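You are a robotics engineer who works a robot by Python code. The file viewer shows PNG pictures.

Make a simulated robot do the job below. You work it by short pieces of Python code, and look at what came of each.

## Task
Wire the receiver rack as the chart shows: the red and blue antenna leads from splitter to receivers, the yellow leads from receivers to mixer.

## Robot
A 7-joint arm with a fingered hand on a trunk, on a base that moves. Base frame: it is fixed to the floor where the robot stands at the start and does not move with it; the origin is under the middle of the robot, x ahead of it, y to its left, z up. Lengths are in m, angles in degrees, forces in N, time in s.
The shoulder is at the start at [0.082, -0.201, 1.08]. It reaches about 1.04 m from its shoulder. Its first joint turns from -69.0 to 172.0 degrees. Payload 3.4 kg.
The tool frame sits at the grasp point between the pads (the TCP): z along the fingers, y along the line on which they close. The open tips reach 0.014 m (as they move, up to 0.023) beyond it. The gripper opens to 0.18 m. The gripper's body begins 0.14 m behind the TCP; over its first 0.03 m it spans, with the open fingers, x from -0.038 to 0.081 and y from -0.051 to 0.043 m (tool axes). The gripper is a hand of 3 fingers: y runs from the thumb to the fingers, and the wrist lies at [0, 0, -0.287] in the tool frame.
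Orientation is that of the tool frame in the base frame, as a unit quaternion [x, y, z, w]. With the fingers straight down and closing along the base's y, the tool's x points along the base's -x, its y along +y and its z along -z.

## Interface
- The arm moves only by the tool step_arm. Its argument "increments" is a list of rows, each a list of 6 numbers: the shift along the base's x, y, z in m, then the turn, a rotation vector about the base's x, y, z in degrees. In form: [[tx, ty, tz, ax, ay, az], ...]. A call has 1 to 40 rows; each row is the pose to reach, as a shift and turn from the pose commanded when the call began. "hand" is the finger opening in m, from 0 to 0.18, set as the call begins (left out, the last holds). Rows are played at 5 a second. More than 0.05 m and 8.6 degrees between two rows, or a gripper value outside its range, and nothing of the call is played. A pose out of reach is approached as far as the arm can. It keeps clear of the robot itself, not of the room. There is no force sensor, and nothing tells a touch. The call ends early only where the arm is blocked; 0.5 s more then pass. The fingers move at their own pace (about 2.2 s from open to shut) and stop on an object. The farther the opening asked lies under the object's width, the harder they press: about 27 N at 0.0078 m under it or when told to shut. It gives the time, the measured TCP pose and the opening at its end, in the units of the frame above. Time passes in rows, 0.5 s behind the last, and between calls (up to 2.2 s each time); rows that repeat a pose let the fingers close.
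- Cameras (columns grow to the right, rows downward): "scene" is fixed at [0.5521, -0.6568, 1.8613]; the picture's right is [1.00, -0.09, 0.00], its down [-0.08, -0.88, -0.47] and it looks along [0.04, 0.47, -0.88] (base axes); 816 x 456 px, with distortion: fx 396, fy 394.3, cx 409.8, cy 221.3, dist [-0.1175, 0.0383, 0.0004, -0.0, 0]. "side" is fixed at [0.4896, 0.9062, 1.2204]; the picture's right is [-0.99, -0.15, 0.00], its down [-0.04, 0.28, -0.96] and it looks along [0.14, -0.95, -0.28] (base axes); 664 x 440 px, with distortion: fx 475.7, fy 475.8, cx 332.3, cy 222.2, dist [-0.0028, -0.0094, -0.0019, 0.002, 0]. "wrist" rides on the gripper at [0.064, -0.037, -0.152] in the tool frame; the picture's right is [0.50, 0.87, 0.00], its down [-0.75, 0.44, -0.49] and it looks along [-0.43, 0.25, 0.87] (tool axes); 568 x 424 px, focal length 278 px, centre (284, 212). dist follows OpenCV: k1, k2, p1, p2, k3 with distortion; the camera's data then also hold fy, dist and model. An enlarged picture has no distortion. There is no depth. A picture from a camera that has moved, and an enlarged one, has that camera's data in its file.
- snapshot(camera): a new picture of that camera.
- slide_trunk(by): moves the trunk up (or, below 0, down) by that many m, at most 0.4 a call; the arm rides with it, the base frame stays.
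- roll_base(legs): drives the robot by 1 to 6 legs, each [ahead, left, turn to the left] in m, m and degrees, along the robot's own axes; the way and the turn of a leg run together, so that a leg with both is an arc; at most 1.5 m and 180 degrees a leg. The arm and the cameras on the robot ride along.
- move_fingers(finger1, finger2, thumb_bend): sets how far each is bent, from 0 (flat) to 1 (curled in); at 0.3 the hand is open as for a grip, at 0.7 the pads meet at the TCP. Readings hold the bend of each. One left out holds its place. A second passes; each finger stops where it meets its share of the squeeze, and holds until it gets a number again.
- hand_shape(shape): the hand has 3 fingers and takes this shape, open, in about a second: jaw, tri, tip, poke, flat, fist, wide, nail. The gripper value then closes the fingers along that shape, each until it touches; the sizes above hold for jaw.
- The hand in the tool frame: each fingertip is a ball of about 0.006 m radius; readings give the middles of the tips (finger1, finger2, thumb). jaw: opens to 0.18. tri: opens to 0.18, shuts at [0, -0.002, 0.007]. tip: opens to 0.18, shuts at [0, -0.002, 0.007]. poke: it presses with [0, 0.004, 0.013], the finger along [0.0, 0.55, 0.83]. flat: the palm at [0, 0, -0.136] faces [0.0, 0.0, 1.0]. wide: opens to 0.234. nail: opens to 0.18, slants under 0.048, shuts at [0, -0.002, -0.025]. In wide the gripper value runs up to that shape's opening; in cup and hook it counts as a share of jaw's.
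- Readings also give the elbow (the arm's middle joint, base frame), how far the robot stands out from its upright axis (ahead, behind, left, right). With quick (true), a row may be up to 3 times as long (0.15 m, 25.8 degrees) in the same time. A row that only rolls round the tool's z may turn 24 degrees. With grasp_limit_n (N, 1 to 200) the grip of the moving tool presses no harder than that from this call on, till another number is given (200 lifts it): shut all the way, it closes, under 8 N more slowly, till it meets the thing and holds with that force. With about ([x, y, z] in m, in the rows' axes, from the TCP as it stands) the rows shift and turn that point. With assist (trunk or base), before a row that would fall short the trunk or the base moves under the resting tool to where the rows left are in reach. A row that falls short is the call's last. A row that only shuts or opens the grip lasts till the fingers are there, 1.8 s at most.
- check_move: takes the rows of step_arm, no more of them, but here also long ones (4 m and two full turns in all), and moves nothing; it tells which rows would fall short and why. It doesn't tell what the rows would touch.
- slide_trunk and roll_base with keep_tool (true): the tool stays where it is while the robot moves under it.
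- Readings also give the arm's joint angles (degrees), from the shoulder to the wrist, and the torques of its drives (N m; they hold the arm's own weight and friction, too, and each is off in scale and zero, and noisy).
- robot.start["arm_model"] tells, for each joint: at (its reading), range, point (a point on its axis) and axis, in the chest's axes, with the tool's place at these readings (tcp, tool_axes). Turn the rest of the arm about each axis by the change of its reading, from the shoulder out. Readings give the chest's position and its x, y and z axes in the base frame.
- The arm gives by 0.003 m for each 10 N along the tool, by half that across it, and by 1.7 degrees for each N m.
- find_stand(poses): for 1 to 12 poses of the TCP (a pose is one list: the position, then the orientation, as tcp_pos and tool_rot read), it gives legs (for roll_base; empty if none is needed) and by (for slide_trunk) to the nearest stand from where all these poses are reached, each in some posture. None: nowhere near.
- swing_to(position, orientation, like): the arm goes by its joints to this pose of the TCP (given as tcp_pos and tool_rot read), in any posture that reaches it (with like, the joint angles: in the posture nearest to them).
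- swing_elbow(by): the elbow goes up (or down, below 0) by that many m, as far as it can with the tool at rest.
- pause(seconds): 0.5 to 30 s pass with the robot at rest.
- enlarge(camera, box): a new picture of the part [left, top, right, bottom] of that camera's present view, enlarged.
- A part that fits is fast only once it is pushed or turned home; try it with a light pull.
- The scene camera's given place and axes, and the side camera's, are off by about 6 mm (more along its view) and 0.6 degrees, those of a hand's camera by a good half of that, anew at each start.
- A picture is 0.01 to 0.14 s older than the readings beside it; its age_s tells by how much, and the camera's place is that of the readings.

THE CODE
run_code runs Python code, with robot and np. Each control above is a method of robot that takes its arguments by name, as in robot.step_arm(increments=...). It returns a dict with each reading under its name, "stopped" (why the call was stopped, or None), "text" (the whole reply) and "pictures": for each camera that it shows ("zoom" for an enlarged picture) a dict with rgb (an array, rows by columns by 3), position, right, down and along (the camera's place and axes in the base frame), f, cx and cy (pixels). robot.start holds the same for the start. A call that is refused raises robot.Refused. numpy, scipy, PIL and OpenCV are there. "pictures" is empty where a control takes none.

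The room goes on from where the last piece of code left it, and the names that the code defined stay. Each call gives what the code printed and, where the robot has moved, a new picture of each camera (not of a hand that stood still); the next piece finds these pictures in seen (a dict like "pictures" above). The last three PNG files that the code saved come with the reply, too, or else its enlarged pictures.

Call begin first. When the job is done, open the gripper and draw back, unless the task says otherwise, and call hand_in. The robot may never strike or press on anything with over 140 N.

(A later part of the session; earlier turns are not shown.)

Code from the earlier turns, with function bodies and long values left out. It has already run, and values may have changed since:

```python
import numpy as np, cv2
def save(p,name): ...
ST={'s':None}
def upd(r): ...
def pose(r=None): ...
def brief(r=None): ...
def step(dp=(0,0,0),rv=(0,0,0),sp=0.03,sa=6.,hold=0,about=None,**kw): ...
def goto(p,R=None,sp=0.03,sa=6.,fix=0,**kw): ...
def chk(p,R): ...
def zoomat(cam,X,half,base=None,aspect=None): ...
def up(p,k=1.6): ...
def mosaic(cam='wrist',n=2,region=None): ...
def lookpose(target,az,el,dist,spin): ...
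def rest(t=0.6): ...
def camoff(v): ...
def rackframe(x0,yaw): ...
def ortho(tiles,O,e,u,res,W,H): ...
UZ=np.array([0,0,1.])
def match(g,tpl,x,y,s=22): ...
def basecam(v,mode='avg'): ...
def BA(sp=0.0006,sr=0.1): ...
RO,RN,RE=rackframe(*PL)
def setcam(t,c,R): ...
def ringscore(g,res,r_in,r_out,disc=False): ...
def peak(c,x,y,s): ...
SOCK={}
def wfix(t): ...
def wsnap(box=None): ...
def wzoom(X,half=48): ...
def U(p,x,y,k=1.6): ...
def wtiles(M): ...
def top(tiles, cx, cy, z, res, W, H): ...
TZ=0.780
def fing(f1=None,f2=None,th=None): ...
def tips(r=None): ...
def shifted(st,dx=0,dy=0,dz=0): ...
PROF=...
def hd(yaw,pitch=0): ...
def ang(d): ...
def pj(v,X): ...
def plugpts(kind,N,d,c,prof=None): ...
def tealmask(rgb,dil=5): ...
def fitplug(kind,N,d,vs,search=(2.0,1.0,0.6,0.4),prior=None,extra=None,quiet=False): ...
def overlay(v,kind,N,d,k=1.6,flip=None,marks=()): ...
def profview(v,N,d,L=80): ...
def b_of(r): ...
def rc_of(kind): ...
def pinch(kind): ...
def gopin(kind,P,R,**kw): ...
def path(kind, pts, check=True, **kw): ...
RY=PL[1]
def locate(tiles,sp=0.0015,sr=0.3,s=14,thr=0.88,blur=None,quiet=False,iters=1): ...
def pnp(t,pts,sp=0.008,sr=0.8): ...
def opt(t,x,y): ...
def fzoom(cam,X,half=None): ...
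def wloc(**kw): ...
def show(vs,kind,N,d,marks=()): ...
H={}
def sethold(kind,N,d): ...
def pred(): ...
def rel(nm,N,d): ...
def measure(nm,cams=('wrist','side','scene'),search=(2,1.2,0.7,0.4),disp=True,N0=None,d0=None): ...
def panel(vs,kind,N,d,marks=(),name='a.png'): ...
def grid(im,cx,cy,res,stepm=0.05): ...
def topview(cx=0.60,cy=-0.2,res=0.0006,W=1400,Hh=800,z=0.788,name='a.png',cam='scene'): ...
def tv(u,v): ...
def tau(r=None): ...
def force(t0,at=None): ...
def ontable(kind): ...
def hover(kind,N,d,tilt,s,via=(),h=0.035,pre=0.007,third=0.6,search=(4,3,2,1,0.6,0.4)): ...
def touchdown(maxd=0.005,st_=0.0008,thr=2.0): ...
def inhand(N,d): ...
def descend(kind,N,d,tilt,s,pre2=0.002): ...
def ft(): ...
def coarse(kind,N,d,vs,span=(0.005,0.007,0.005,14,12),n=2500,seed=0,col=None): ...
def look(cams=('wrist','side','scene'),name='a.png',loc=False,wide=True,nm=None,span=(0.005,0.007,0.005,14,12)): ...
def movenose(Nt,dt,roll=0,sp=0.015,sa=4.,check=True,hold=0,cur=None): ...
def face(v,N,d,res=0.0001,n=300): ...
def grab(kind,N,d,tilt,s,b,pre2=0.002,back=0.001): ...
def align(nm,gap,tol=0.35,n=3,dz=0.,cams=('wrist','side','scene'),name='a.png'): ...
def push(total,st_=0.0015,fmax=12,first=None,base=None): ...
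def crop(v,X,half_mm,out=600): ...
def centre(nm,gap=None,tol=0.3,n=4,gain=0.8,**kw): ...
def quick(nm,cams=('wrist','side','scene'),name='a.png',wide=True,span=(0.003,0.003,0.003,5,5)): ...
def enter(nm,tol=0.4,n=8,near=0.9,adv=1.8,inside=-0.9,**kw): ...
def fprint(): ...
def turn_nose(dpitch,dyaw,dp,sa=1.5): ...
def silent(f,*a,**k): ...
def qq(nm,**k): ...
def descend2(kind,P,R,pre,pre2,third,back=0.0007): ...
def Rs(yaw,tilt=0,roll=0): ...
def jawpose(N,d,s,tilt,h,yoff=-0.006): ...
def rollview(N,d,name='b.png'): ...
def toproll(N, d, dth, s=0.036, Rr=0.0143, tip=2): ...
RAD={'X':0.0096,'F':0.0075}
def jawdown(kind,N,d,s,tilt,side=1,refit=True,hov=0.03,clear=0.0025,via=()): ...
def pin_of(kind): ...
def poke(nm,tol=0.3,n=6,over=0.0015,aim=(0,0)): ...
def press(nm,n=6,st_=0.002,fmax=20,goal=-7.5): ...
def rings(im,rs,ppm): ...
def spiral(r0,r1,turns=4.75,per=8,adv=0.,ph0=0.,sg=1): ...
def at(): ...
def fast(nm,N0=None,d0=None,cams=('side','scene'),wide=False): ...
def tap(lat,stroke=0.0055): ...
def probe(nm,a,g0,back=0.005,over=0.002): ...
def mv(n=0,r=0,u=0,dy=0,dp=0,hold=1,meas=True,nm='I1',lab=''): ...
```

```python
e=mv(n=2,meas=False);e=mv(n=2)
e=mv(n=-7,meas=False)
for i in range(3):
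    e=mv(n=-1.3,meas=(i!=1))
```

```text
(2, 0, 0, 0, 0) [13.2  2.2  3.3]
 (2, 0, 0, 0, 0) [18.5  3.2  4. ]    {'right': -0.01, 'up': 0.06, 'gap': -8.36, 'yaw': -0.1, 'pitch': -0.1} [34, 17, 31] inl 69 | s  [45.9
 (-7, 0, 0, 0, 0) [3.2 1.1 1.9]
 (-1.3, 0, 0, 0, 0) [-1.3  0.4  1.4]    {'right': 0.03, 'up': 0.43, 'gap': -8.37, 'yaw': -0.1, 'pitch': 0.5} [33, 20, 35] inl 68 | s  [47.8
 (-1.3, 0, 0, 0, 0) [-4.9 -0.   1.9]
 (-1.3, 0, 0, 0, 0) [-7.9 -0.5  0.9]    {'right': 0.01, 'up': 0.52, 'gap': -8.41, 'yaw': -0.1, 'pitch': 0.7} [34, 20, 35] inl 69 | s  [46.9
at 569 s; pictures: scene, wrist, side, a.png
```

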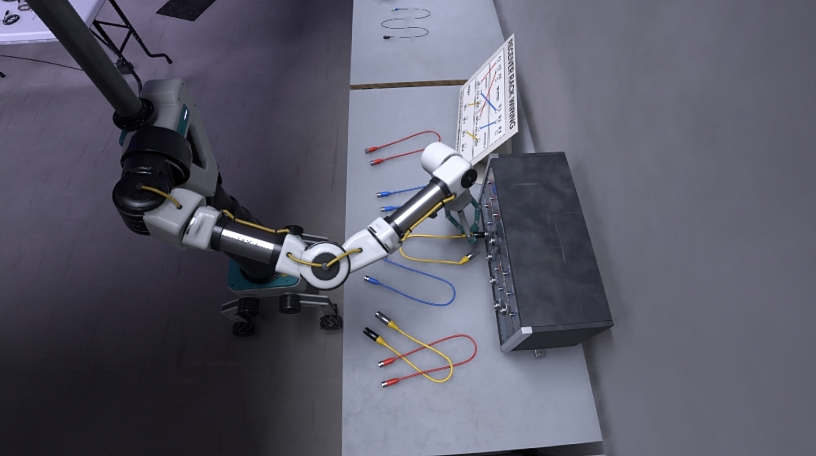

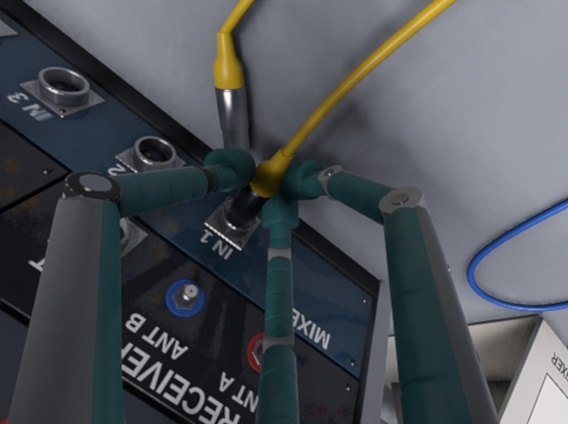

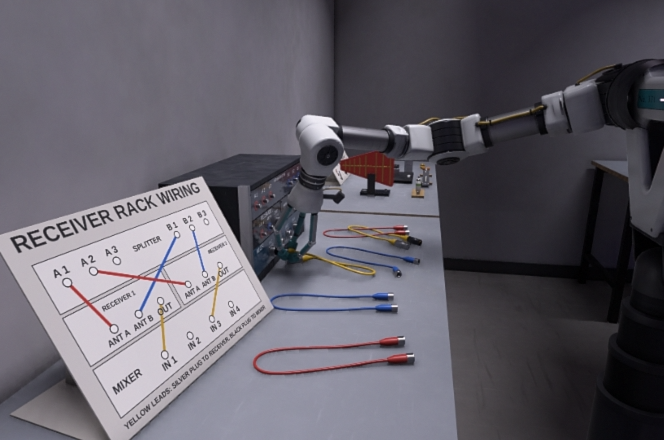

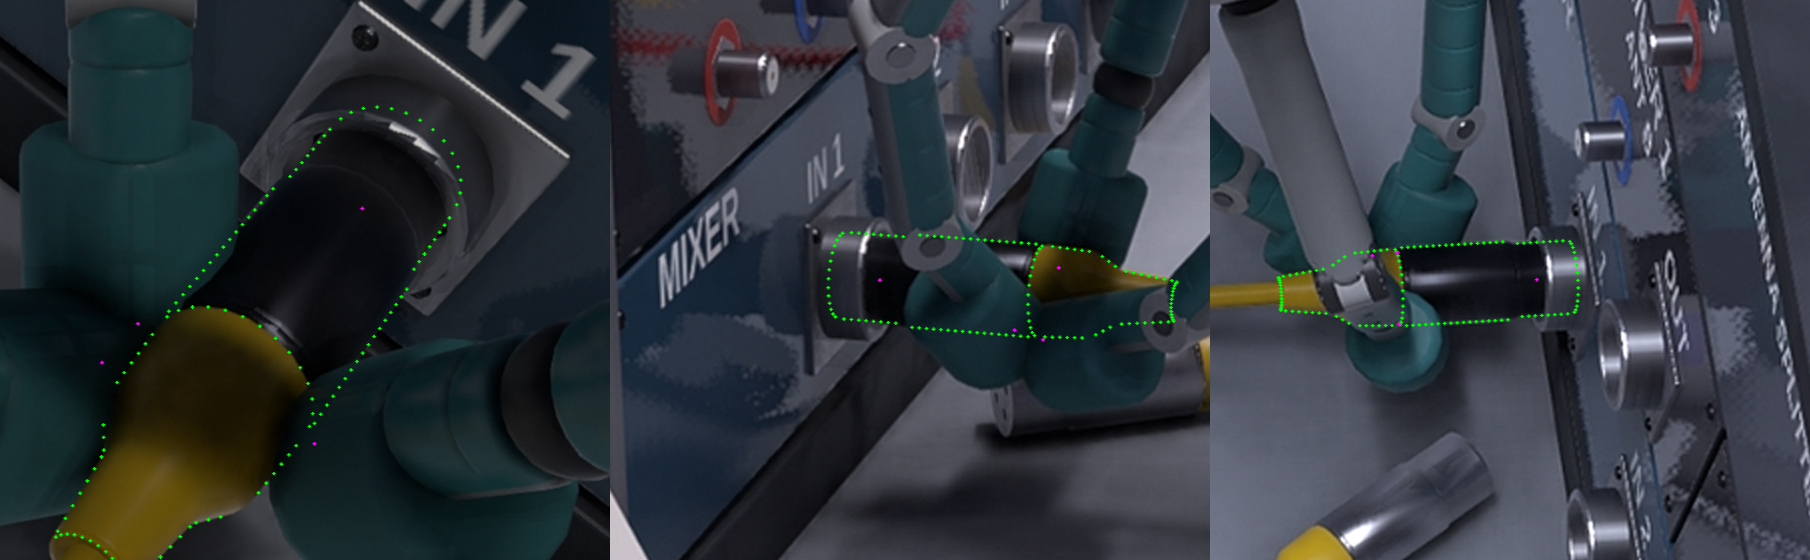

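```python
e=mv(n=2.8,meas=False)
step(hold=6,hand=0.032);ft();fprint()
p,R=pose();step(-R[:,2]*0.03-RN*0.004,sp=0.008);ft()
step(-RN*0.08+UZ*0.08,sp=0.02,hold=1);brief()
N,d=SOCK['I1']+RN*0.0084,hd(RY);H['last']=(N,d);e=fast('I1',N,d);print(e)
panel(H['vs'],'X',*H['last'])
topview(0.62,-0.2,res=0.0005,W=1500,Hh=900,name='b.png');
```

```text
(2.8, 0, 0, 0, 0) [-2.   0.4  1.9]
  t 572.8 [0.63, 0.63, 0.63] [[19.4, 11.6, 6.8], [-19.3, 11.4, 7.5], [-0.4, -22.6, 8.3]] pair 39.5 h [32.4 43.8 45.2]
   F(back,right,up) [0.9 3.7 2.1] [[0.0194, 0.0116, 0.0068], [-0.0004, -0.0226, 0.0083]]
  t 574.5 [0.63, 0.63, 0.63] [[19.4, 11.6, 6.8], [-19.3, 11.4, 7.5], [-0.5, -22.1, 7.1]] pair 39.1 h [59.8 71.2 73.6]
t 576.6 tcp [0.6645, -0.1468, 0.9351] q [80.4, 30.8, -64.9, 87.6, -126.8, 104.8, 133.6] bend [0.63, 0.63, 0.63] stopped None
{'right': np.float64(-0.1), 'up': np.float64(0.21), 'gap': np.float64(-8.48), 'yaw': np.float64(0.1), 'pitch': np.float64(0.1), 'inl': 145}
at 577 s; pictures: scene, wrist, side, a.png, b.png
```

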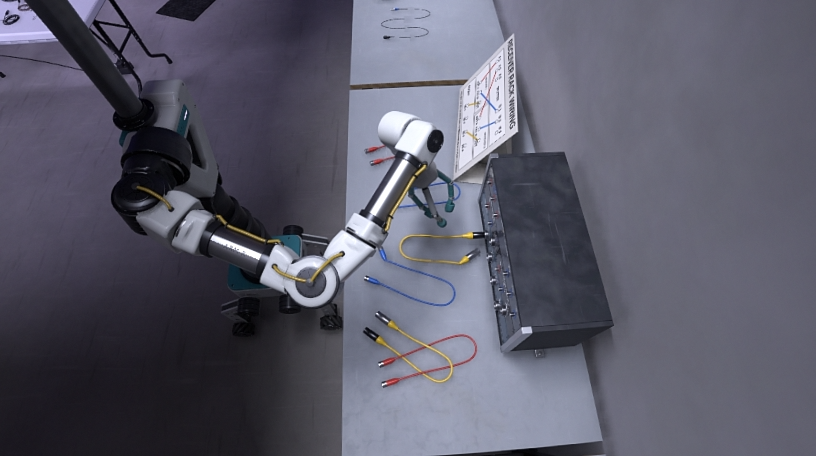

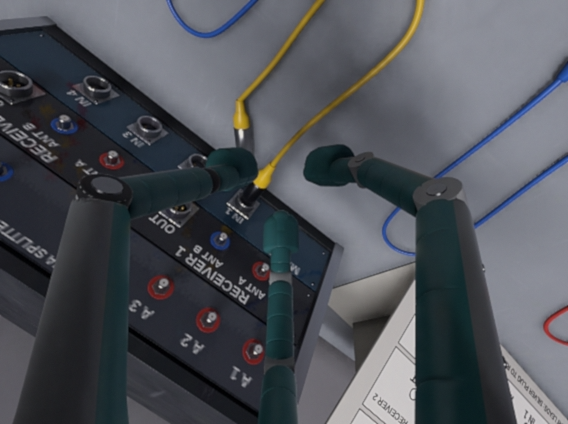

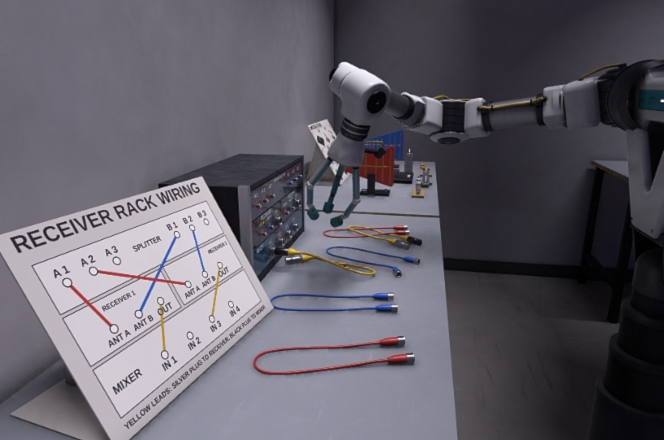

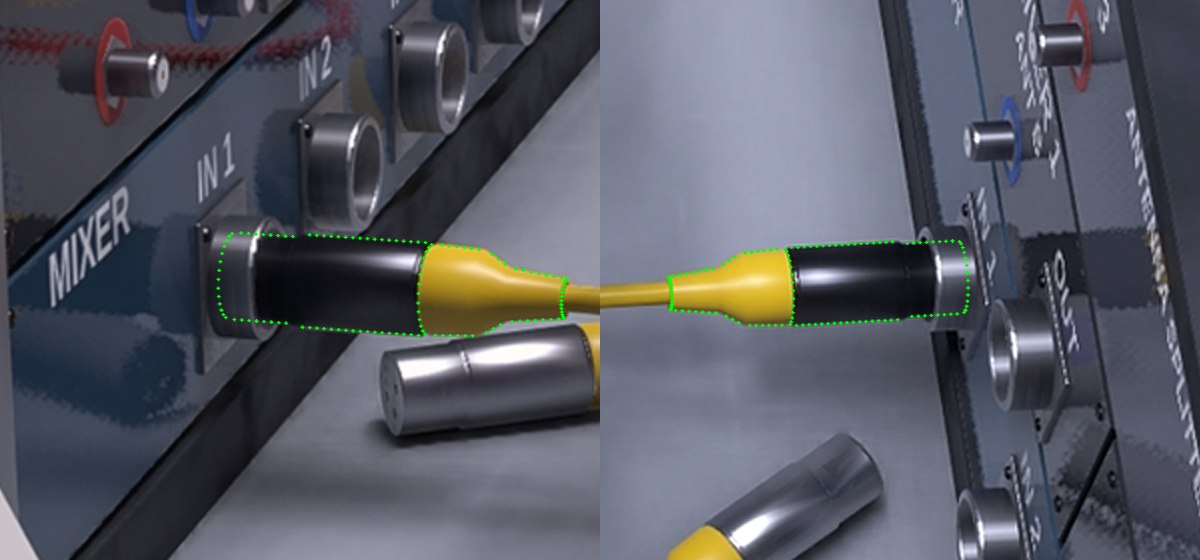

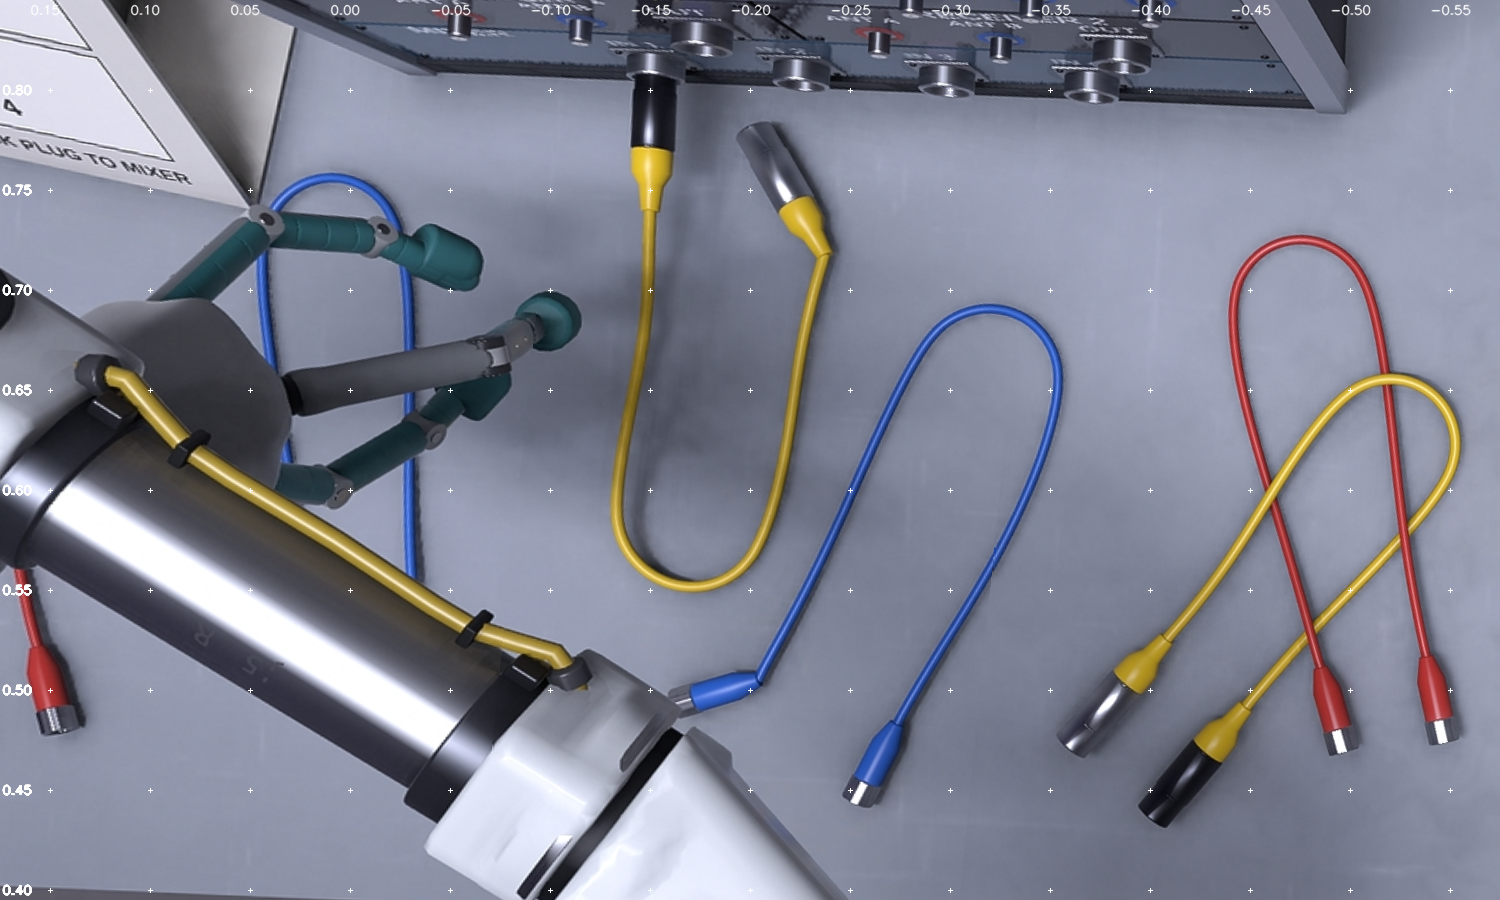

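```python
if not H.get('sockfix'):
    for k in SOCK: SOCK[k]=SOCK[k]+UZ*0.0003
    H['sockfix']=True
N=np.array([0.782,-0.203,TZ+0.0096]);d=hd(27)
vs=[fzoom('side',N-d*0.03),fzoom('scene',N-d*0.03)]
N,d=coarse('X',N,d,vs,(0.005,0.005,0.001,8,2),n=1000);N,d=fitplug('X',N,d,vs,search=(1.5,1,.5),extra=ontable('X'));NS,dS=N,d
rollview(N,d,'c.png')
p,R=pose();v1=fzoom('side',p-R[:,2]*0.07,85);v2=fzoom('scene',p-R[:,2]*0.07,85)
def radgrid(v):
    im=np.asarray(v['rgb']).copy();im=cv2.resize(im,None,fx=1.6,fy=1.6)
    for a,col in zip((30,150,270),((255,0,0),(0,255,0),(255,255,0))):
        u=np.array([np.cos(np.radians(a)),np.sin(np.radians(a)),0])
        for z in np.arange(-0.16,0.011,0.02):
            for r in np.arange(0,0.081,0.02):
                q=pj(v,p+R@(u*r+[0,0,z]))[0]*1.6;cv2.circle(im,(int(q[0]),int(q[1])),2,col,-1)
    return im
def radplane(v,a):
    u=R@np.array([np.cos(np.radians(a)),np.sin(np.radians(a)),0])
    im=ortho([v],p+u*0.04-R[:,2]*0.075,u,-R[:,2],0.00025,480,800).copy()
    for z in range(-170,21,10):
        for r in range(-10,100,10):
            cv2.circle(im,(int(240+(r-40)*4),int(400+(z+75)*4)),2 if (z%50 or r%50) else 4,(255,0,0) if (z%50 or r%50) else (255,255,0),-1)
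    return im
save(np.hstack([radplane(v1,30),radplane(v1,150),radplane(v2,30),radplane(v2,150)]),'a.png')
save(radgrid(v1),'b.png')
```

```text
fit N [ 0.7795 -0.2021  0.7898] yaw,pitch [30. -0.] sd [0.04 0.06 0.06 0.08 0.09] n [108, 85] inl 162
at 577 s; pictures: c.png, a.png, b.png
```

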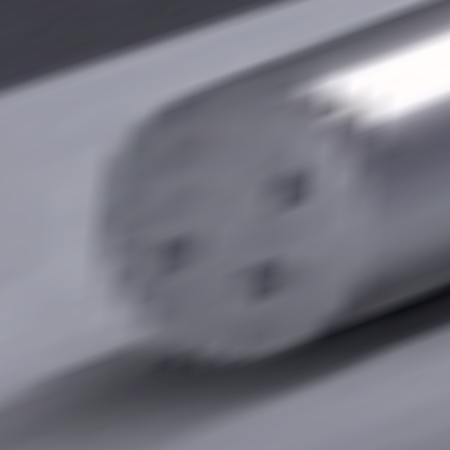

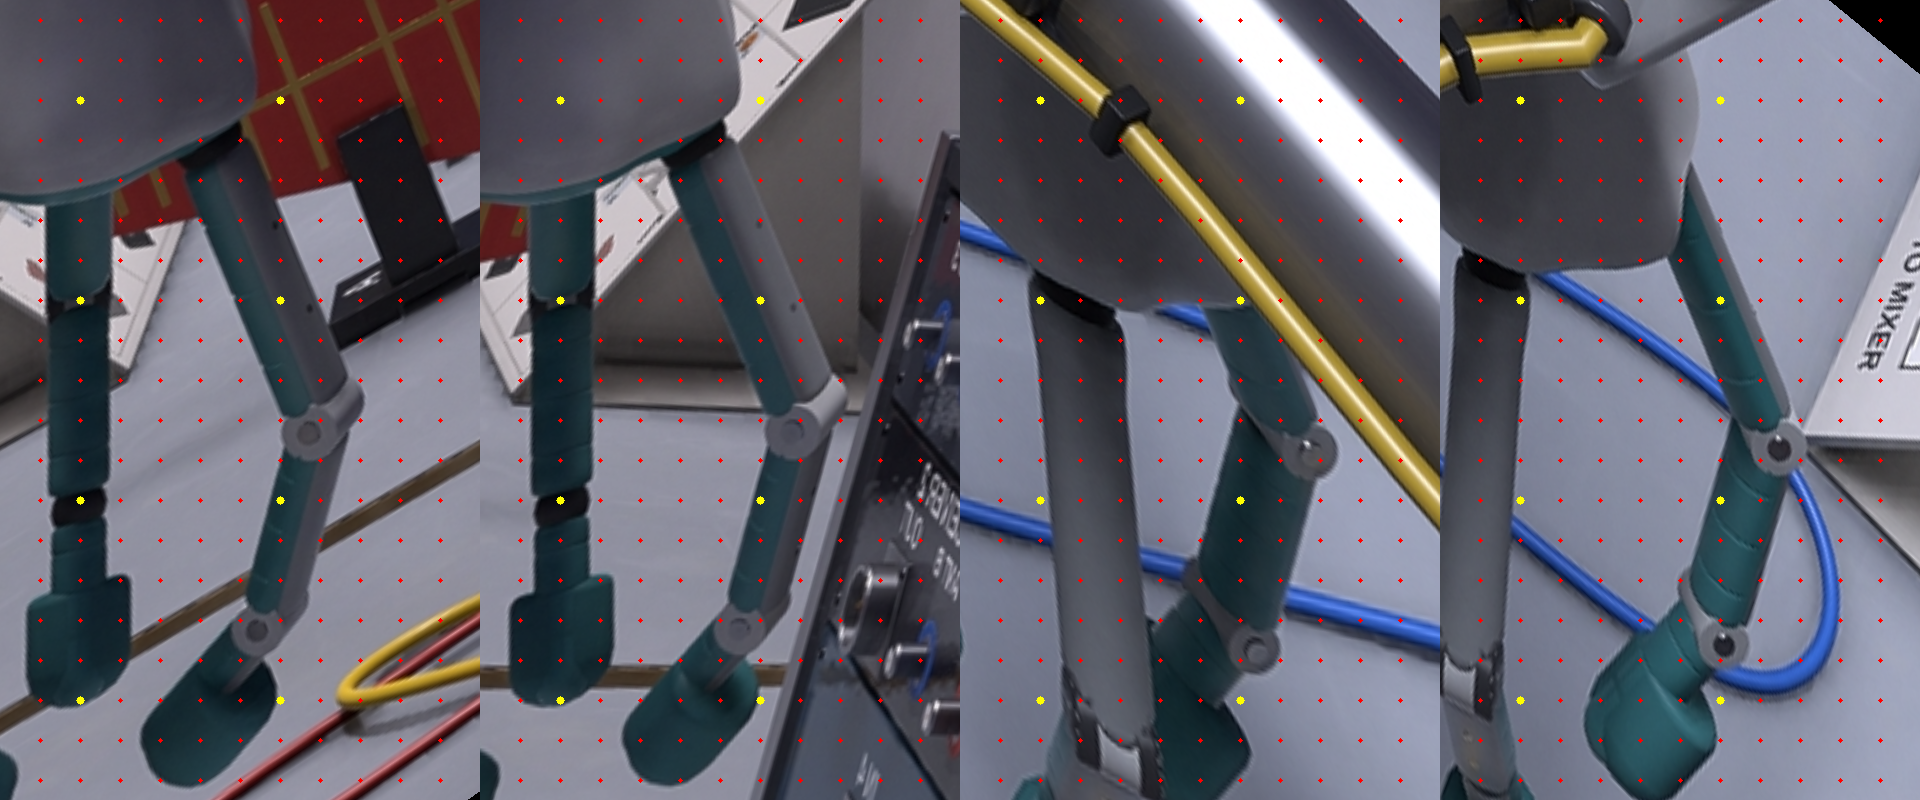

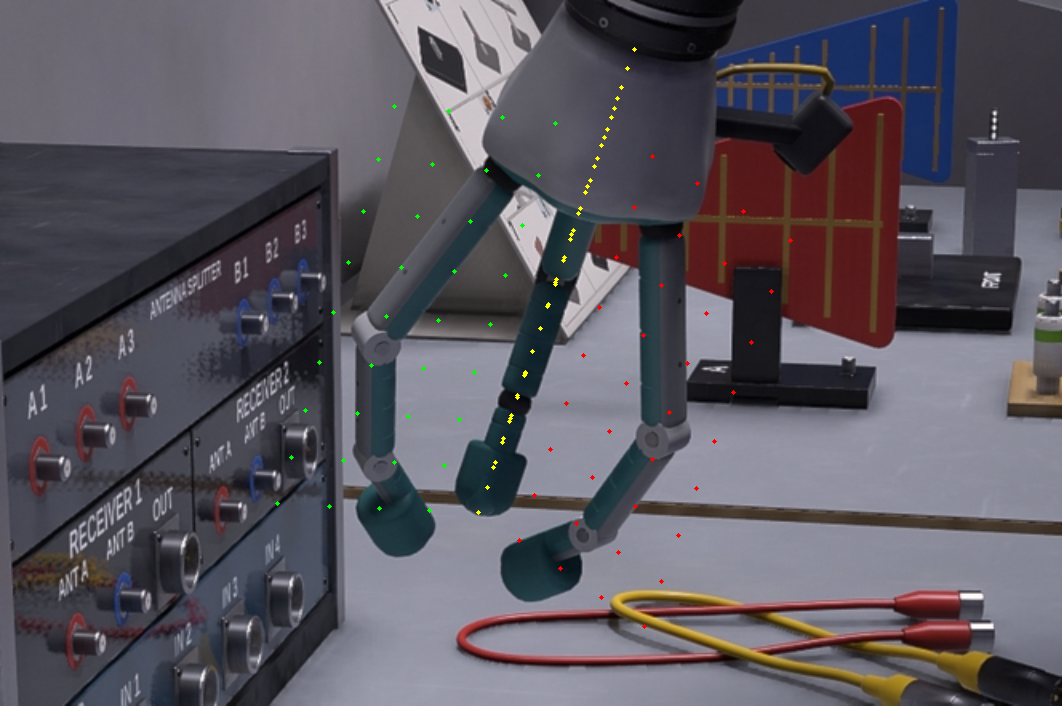

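```python
def handpts(p,R,rs):
    out=[]
    for a,rt,nm in zip((30,150,270),rs,('f1','f2','th')):
        u=np.array([np.cos(np.radians(a)),np.sin(np.radians(a)),0]);dl=rt-0.0225
        J=[(0.033,-0.140,0.009),(0.061+dl*0.5,-0.069-dl*0.1,0.009),(0.048+dl*0.85,-0.019,0.008),(0.036+dl,0.0,0.012),(0.028+dl,0.007,0.011),(rt,0.007,0.006)]
        for (r0,z0,k0),(r1,z1,k1) in zip(J[:-1],J[1:]):
            for f in np.linspace(0,1,8): out.append((*(p+R@(u*(r0+(r1-r0)*f)+[0,0,z0+(z1-z0)*f])),k0+(k1-k0)*f))
    for z in(-0.165,-0.2,-0.25,-0.29): out.append((*(p+R@[0,0,z]),0.047 if z>-0.26 else 0.055))
    out.append((*(p+R@[0.068,-0.039,-0.16]),0.022))
    return np.array(out)
def segd(X,a,b):
    a=np.array(a);v=np.array(b)-a;t=np.clip((X-a)@v/(v@v),0,1);return np.linalg.norm(X-a-t[:,None]*v,axis=1)
PLUGGED={'I1':'X'}
def clear(p,R,rs,extra=()):
    P=handpts(p,R,rs);X=P[:,:3];k=P[:,3];res={}
    dn=-(X-SOCK['I1']-RN*0.0108)@RN;dz=X[:,2]-1.012
    res['rack']=(np.where(dz>0,np.hypot(np.maximum(dn,0),dz),dn)-k).min()
    for n,S in SOCK.items():
        big=n[0]=='I' or n[-1]=='O'
        if n in PLUGGED:
            L=0.064 if big else 0.037;res[n]=(segd(X,S,S-RN*(L-0.012))-k-(0.0096 if big else 0.008)).min()
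            res[n+'c']=(segd(X,S-RN*(L-0.012),S-RN*(L+0.04)-UZ*0.004)-k-0.004).min()
        else: res[n]=(segd(X,S+RN*(0.008 if big else 0.004),S+RN*0.011)-k-(0.0125 if big else 0.005)).min()
    for n,a,b,r in extra: res[n]=(segd(X,a,b)-k-r).min()
    return {n:round(float(v)*1e3,1) for n,v in sorted(res.items(),key=lambda t:t[1])[:4]}
def gpose(kind,N,d,s,tilt,h,roll=0,clear_=0.0025):
    yo=-RAD[kind]-clear_;R=Rs(ang(d)[0],tilt,roll);P=np.array(N)-d*s;P[2]=TZ+h;return P-R@np.array([0,yo,0.007]),R
print(SOCK.keys())
for tilt in(20,25,30):
  for s in (0.044,0.048):
    for h in(0.012,0.03,0.045,0.06):
        p,R=gpose('X',NS,dS,s,tilt,h);print(tilt,s,h,clear(p,R,(0.0114,0.0114,0.033)))
print(chk(*gpose('X',NS,dS,0.044,20,0.04)))
```

```text
dict_keys(['A1', 'A2', 'A3', 'B1', 'B2', 'B3', 'R1A', 'R1B', 'R2A', 'R2B', 'R1O', 'R2O', 'I1', 'I2', 'I3', 'I4'])
20 0.044 0.012 {'I1': -0.2, 'I1c': 5.4, 'I2': 30.0, 'rack': 35.0}
20 0.044 0.03 {'I1': 3.1, 'I1c': 8.7, 'I2': 23.6, 'rack': 35.0}
20 0.044 0.045 {'I1': 6.9, 'I1c': 12.5, 'I2': 22.8, 'rack': 35.0}
20 0.044 0.06 {'I1': 15.4, 'I1c': 21.0, 'I2': 25.6, 'rack': 35.0}
20 0.048 0.012 {'I1': 2.0, 'I1c': 7.5, 'I2': 33.5, 'rack': 38.4}
20 0.048 0.03 {'I1': 5.3, 'I1c': 10.8, 'I2': 27.4, 'rack': 38.4}
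20 0.048 0.045 {'I1': 8.9, 'I1c': 14.5, 'I2': 26.7, 'rack': 38.4}
20 0.048 0.06 {'I1': 17.2, 'I1c': 22.8, 'I2': 29.2, 'rack': 38.4}
25 0.044 0.012 {'I1': 1.8, 'I1c': 7.3, 'I2': 30.7, 'rack': 35.5}
25 0.044 0.03 {'I1': 4.3, 'I1c': 9.9, 'I2': 24.1, 'rack': 35.5}
25 0.044 0.045 {'I1': 8.2, 'I1c': 13.8, 'I2': 23.2, 'rack': 35.5}
25 0.044 0.06 {'I1': 16.5, 'I1c': 22.1, 'I2': 25.6, 'rack': 35.5}
25 0.048 0.012 {'I1': 4.3, 'I1c': 9.5, 'I2': 34.1, 'rack': 38.9}
25 0.048 0.03 {'I1': 6.6, 'I1c': 12.1, 'I2': 28.0, 'rack': 38.9}
25 0.048 0.045 {'I1': 10.2, 'I1c': 15.8, 'I2': 27.1, 'rack': 38.9}
25 0.048 0.06 {'I1': 18.4, 'I1c': 24.0, 'I2': 29.2, 'rack': 38.9}
30 0.044 0.012 {'I1': 3.9, 'I1c': 9.2, 'I2': 31.3, 'rack': 35.9}
30 0.044 0.03 {'I1': 5.4, 'I1c': 11.0, 'I2': 24.7, 'rack': 35.9}
30 0.044 0.045 {'I1': 9.5, 'I1c': 15.1, 'I2': 23.5, 'rack': 35.9}
30 0.044 0.06 {'I1': 17.4, 'I1c': 23.0, 'I2': 25.6, 'rack': 35.9}
30 0.048 0.012 {'I1': 6.7, 'I1c': 11.4, 'I2': 34.7, 'rack': 39.3}
30 0.048 0.03 {'I1': 7.9, 'I1c': 13.1, 'I2': 28.6, 'rack': 39.3}
30 0.048 0.045 {'I1': 11.7, 'I1c': 17.1, 'I2': 27.3, 'rack': 39.3}
30 0.048 0.06 {'I1': 19.4, 'I1c': 25.0, 'I2': 29.2, 'rack': 39.3}
every row is in reach
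fingertips at the last pose, as now bent (base frame): [[0.715, -0.212, 0.814], [0.746, -0.195, 0.827], [0.747, -0.232, 0.821]]
at 577 s; pictures: scene, wrist, side
```

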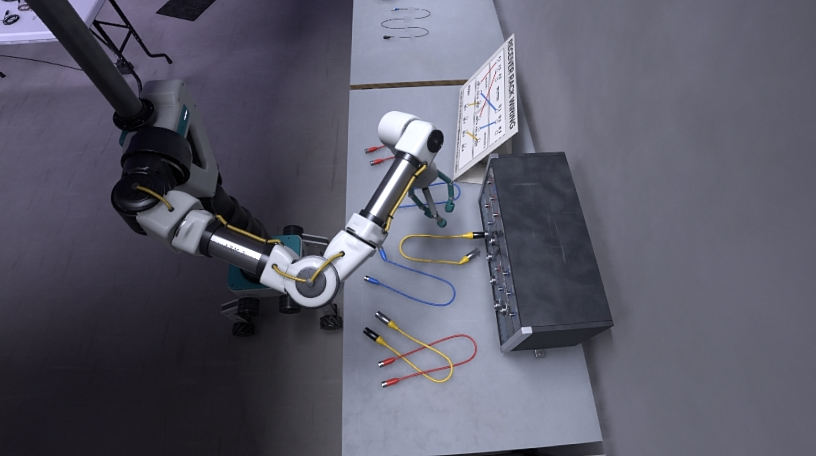

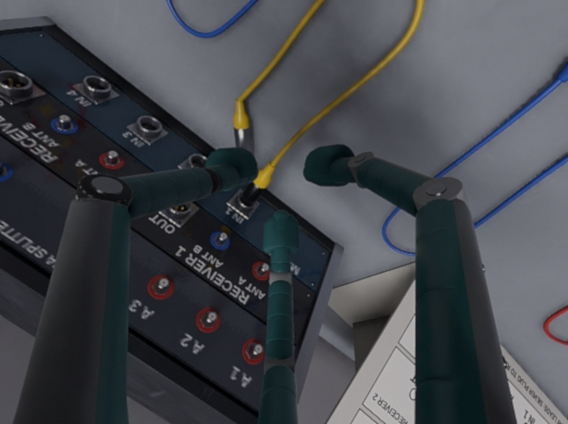

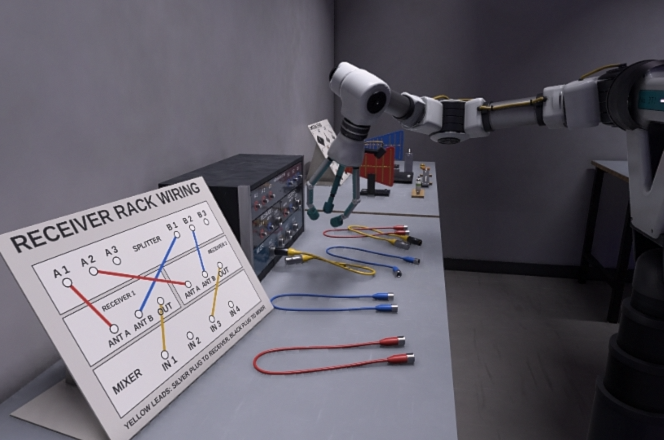

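```python
fing(0.68,0.68,0.55);ft()
R=Rs(30,12,0);tp=np.array(ST['s']['fingertips'])
lat=np.cross(UZ,dS);C=NS-dS*0.040
tgt=C+lat*0.007+UZ*0.024;p=tgt-R@tp[0]
rs=[np.hypot(*t[:2]) for t in tp]
for dz in(0,-0.012):print(clear(p+UZ*dz,R,rs))
print((p+tp@R.T)[:,2]-TZ)
r=path('0',[(p+UZ*0.09-RN*0.02,R),(p+UZ*0.03,R),(p,R)],sp=0.02);goto(p,R,hold=1);rest();brief();ft()
z=wzoom(NS-dS*0.036,64);save(overlay(z,'X',NS,dS,k=1.2,marks=[tips()]),'b.png')
```

```text
t 577.5 [0.68, 0.68, 0.55] [[10.6, 5.4, 6.5], [-9.4, 4.1, 6.4], [0.3, -39.9, 7.0]] pair 46.5 h [144.6 151.2 157.8]
{'I1': 4.2, 'I2': 6.9, 'rack': 12.7, 'R2A': 13.1}
{'I1': 1.1, 'I2': 10.8, 'rack': 12.7, 'R2A': 14.7}
[0.0338 0.0381 0.0355]
t 581.6 tcp [0.7513, -0.2179, 0.8217] q [73.5, 31.8, -60.4, 53.7, -112.3, 82.3, 76.4] bend [0.68, 0.68, 0.55] stopped None
  t 581.6 [0.68, 0.68, 0.55] [[10.6, 5.4, 6.5], [-9.4, 4.1, 6.4], [0.3, -39.9, 7.0]] pair 46.5 h [33.2 37.3 34.8]
at 582 s; pictures: scene, wrist, side, b.png
```

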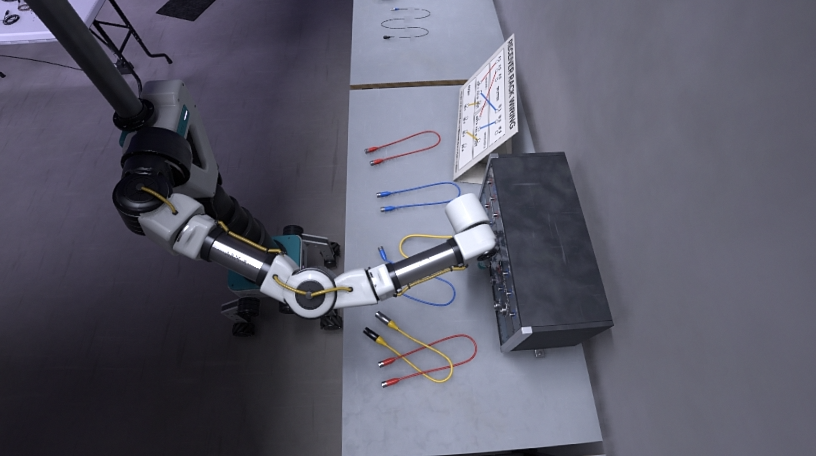

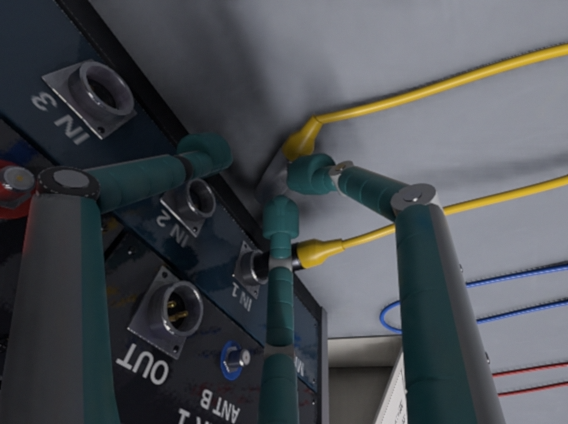

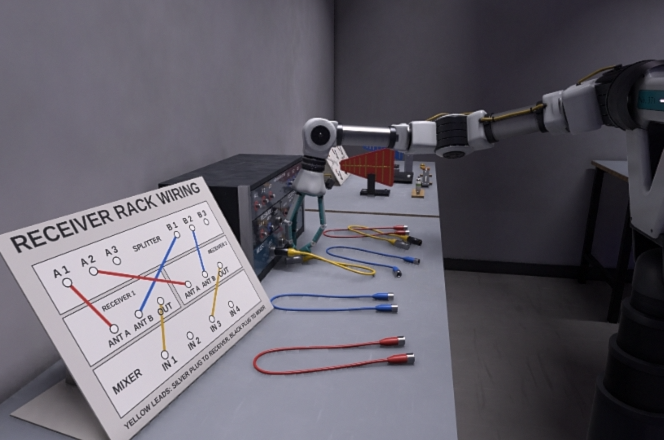

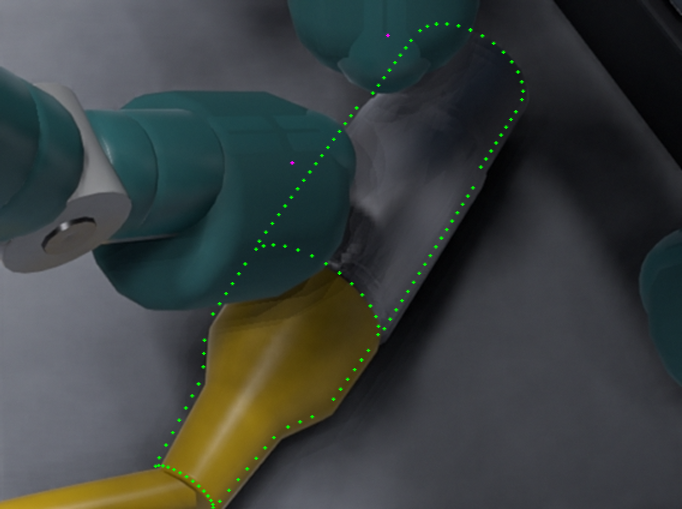

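```python
fing(th=0.65);tp=np.array(ST['s']['fingertips']);rs=[np.hypot(*t[:2]) for t in tp]
R=Rs(30,24,0);C=NS-dS*0.034
p=C+UZ*0.022-R@tp[0]
print(clear(p,R,rs),clear(p-UZ*0.008,R,rs))
if min(clear(p,R,rs).values())>3:
    goto(p,R,sp=0.004,sa=3,hold=1);goto(p,R,hold=1);ft()
    touchdown(0.010,thr=2.0)
    step(-dS*0.03,sp=0.004,hold=1);step(UZ*0.012,sp=0.006,hold=1);rest()
    N=NS-dS*0.025;d=dS
    z=wzoom(N-d*0.036,64)
    N,d=coarse('X',N,d,[z],span=(0.02,0.008,0.001,15,2),n=3000);N,d=fitplug('X',N,d,[z],search=(1.5,1,.5),extra=ontable('X'))
    save(overlay(z,'X',N,d,k=1.2,marks=[tips()]),'b.png');rollview(N,d,'c.png')
```

```text
{'I2': 3.5, 'I1': 9.9, 'rack': 17.4, 'R2A': 21.2} {'I2': 5.8, 'I1': 8.6, 'rack': 17.4, 'R2A': 23.1}
  t 585.0 [0.68, 0.68, 0.65] [[9.1, 6.5, 7.4], [-9.4, 4.1, 6.4], [0.1, -17.8, 7.9]] pair 25.9 h [31.6 40.1 34.9]
down 8.8 F [ 0.2 -0.4  2.7] tips h [24.1 32.1 26.9]
fit N [ 0.7659 -0.2057  0.791 ] yaw,pitch [40.5 -0.2] sd [0.34 0.29 0.39 0.09 0.27] n [54] inl 59
at 595 s; pictures: scene, wrist, side, b.png, c.png
```

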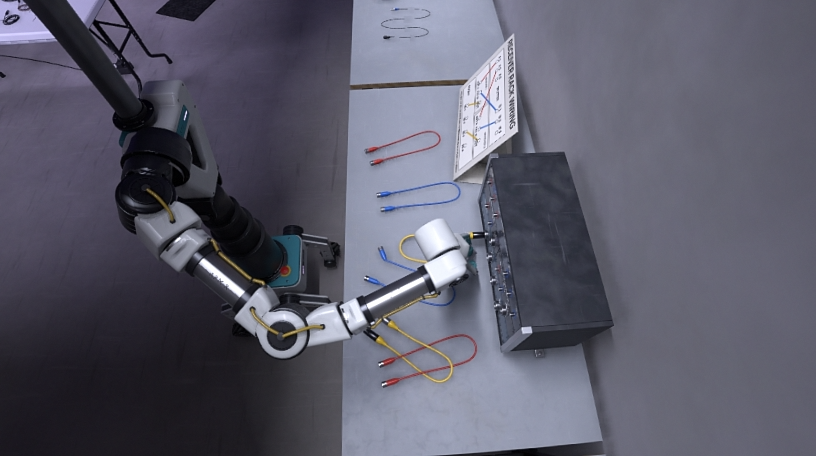

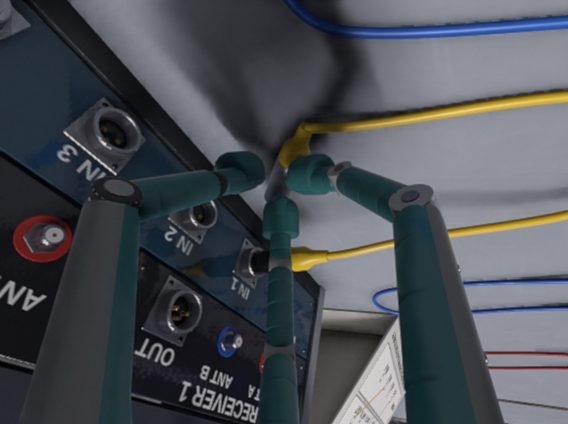

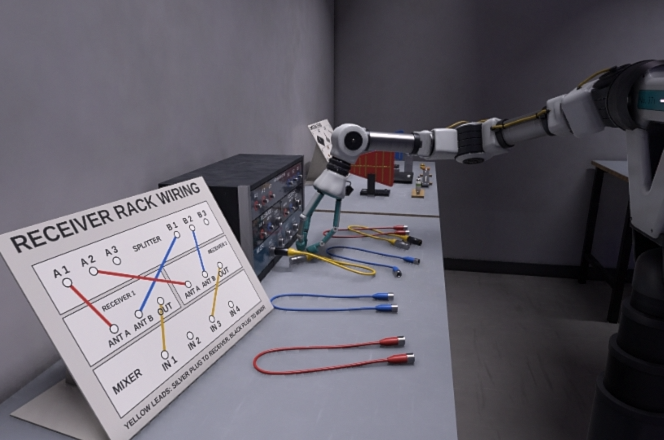

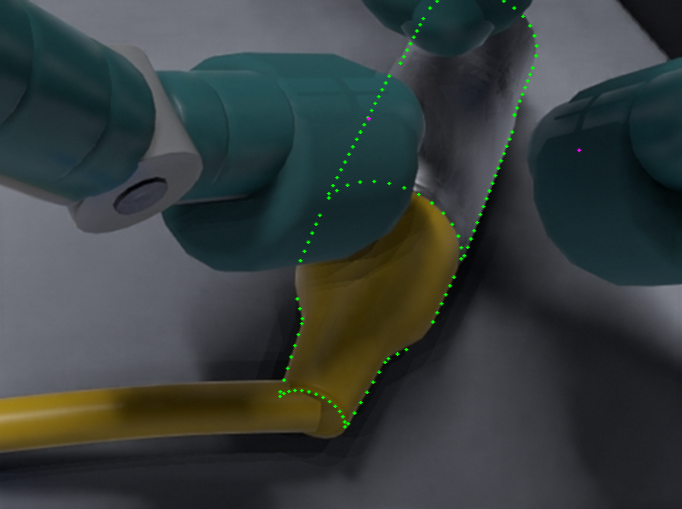

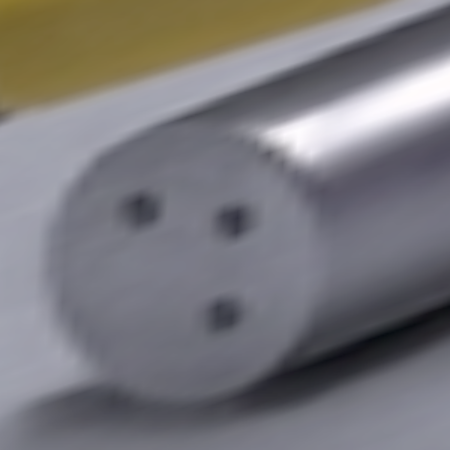

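```python
def refit(kind,N,d,span=(0.006,0.008,0.001,15,2),cams=('wrist','side'),name='b.png'):
    c=N-d*PROF[kind]['L']*0.0005
    vs=[wzoom(c,64) if k=='wrist' else fzoom(k,c) for k in cams]
    N,d=coarse(kind,N,d,vs,span=span,n=2000);N,d=fitplug(kind,N,d,vs,search=(1.5,1,.5),extra=ontable(kind))
    panel(vs,kind,N,d,[tips()],name);return N,d
N,d=refit('X',N,d,(0.004,0.004,0.001,5,2))
p,R=pose();C=N-d*0.036;print(clear(p+(C+UZ*0.0143+np.cross(d,UZ)*0.012-tips()[0]),R,rs))
N2=toproll(N,d,45,s=0.036,tip=0);step(UZ*0.008,hold=1);rest()
N,d=refit('X',N2,d);rollview(N,d,'c.png')
```

```text
fit N [ 0.7671 -0.2046  0.7896] yaw,pitch [40.5  0.3] sd [0.04 0.07 0.09 0.08 0.13] n [53, 86] inl 115
{'I2': 17.4, 'rack': 21.2, 'I3': 21.3, 'R2A': 24.2}
fit N [ 0.766  -0.2036  0.7895] yaw,pitch [42.   0.2] sd [0.06 0.09 0.07 0.1  0.1 ] n [35, 80] inl 98
at 603 s; pictures: scene, wrist, side, b.png, c.png
```

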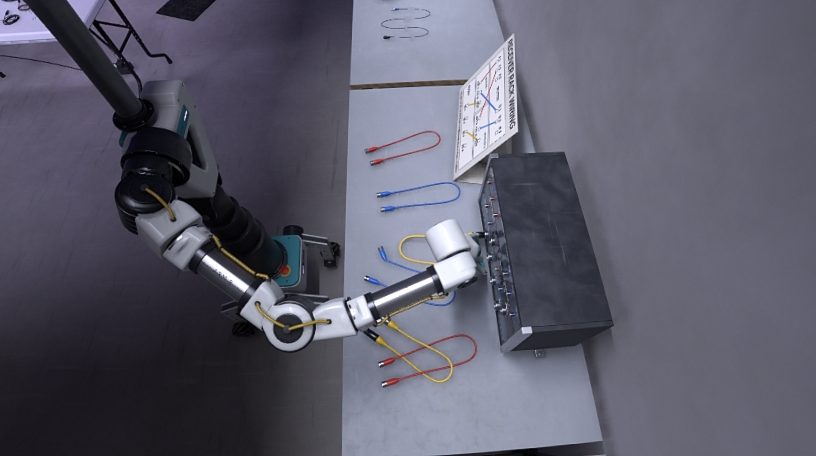

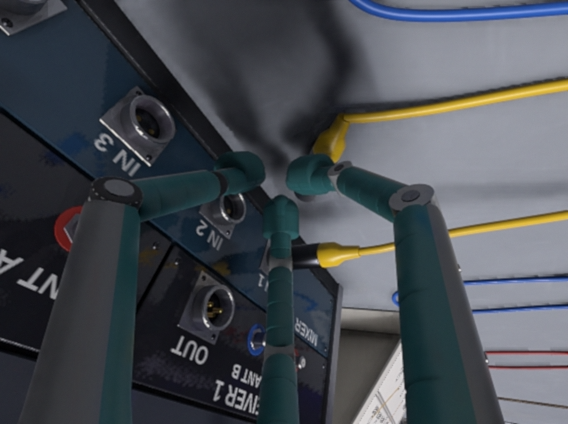

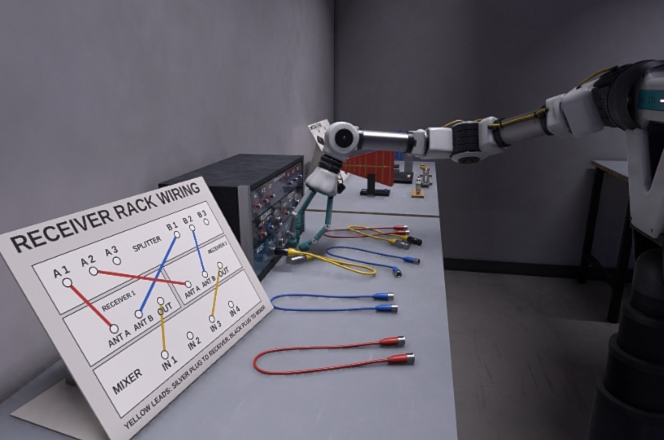

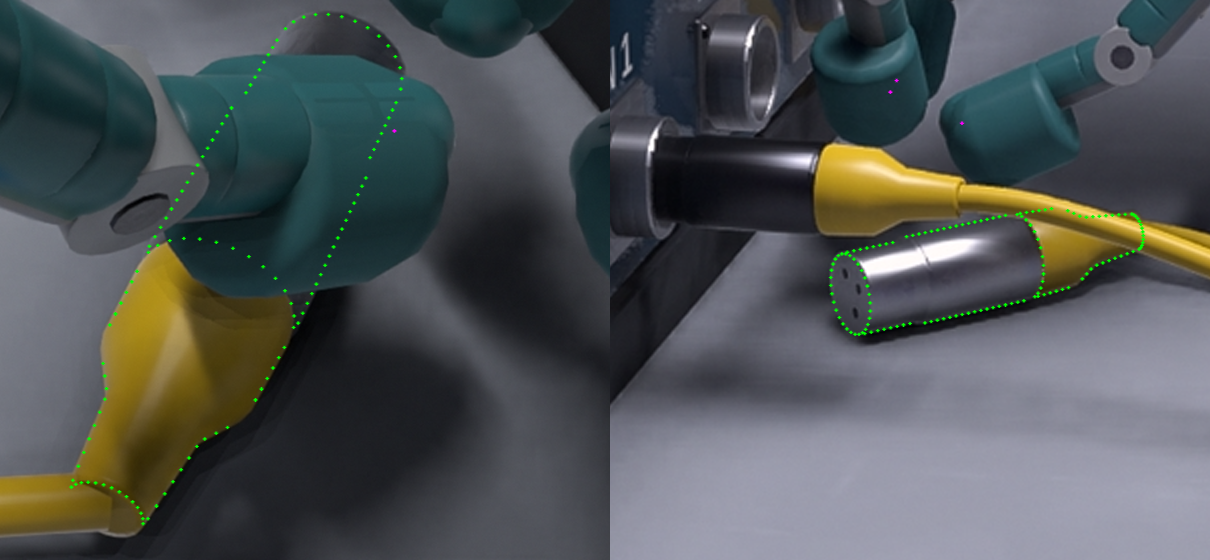

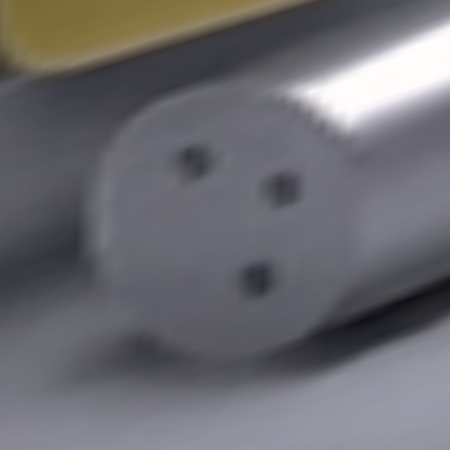

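```python
NS,dS=N,d
for h in(0.012,0.03,0.045):
    p,R=gpose('X',N,d,0.045,22,h);c=clear(p,R,(0.0114,0.0114,0.033));print(c)
step(UZ*0.01,hold=0)
r=jawdown('X',N,d,0.045,22)
```

```text
{'I1': 15.1, 'I1c': 16.7, 'I2': 34.3, 'I3': 34.6}
{'I1': 16.7, 'I1c': 19.5, 'I2': 28.3, 'R2A': 35.1}
{'I1': 19.2, 'I1c': 22.8, 'I2': 27.6, 'R2A': 34.1}
t 607.0 tcp [0.7225, -0.2265, 0.8285] q [65.8, 42.7, -56.2, 68.5, -105.4, 74.5, 65.9] bend [0.68, 0.68, 0.58] stopped None
fit N [ 0.7643 -0.2059  0.7917] yaw,pitch [41.7 -0.3] sd [0.22 0.24 0.27 0.07 0.2 ] n [92] inl 91
down 4.8 F [ 0.6 -1.2  3.6] tips h [ 7.2 16.  10.9]
fit N [ 0.7657 -0.2047  0.7908] yaw,pitch [42.2 -0. ] sd [0.08 0.09 0.08 0.07 0.12] n [61, 17] inl 76
  tips (s,left,up) f1 [54.3, 18.1, -3.2] f2 [37.3, 16.4, 5.6] th [46.4, -21.0, 0.4] rel tilt 22.4 t 614.8
at 615 s; pictures: scene, wrist, side, b.png, a.png
```

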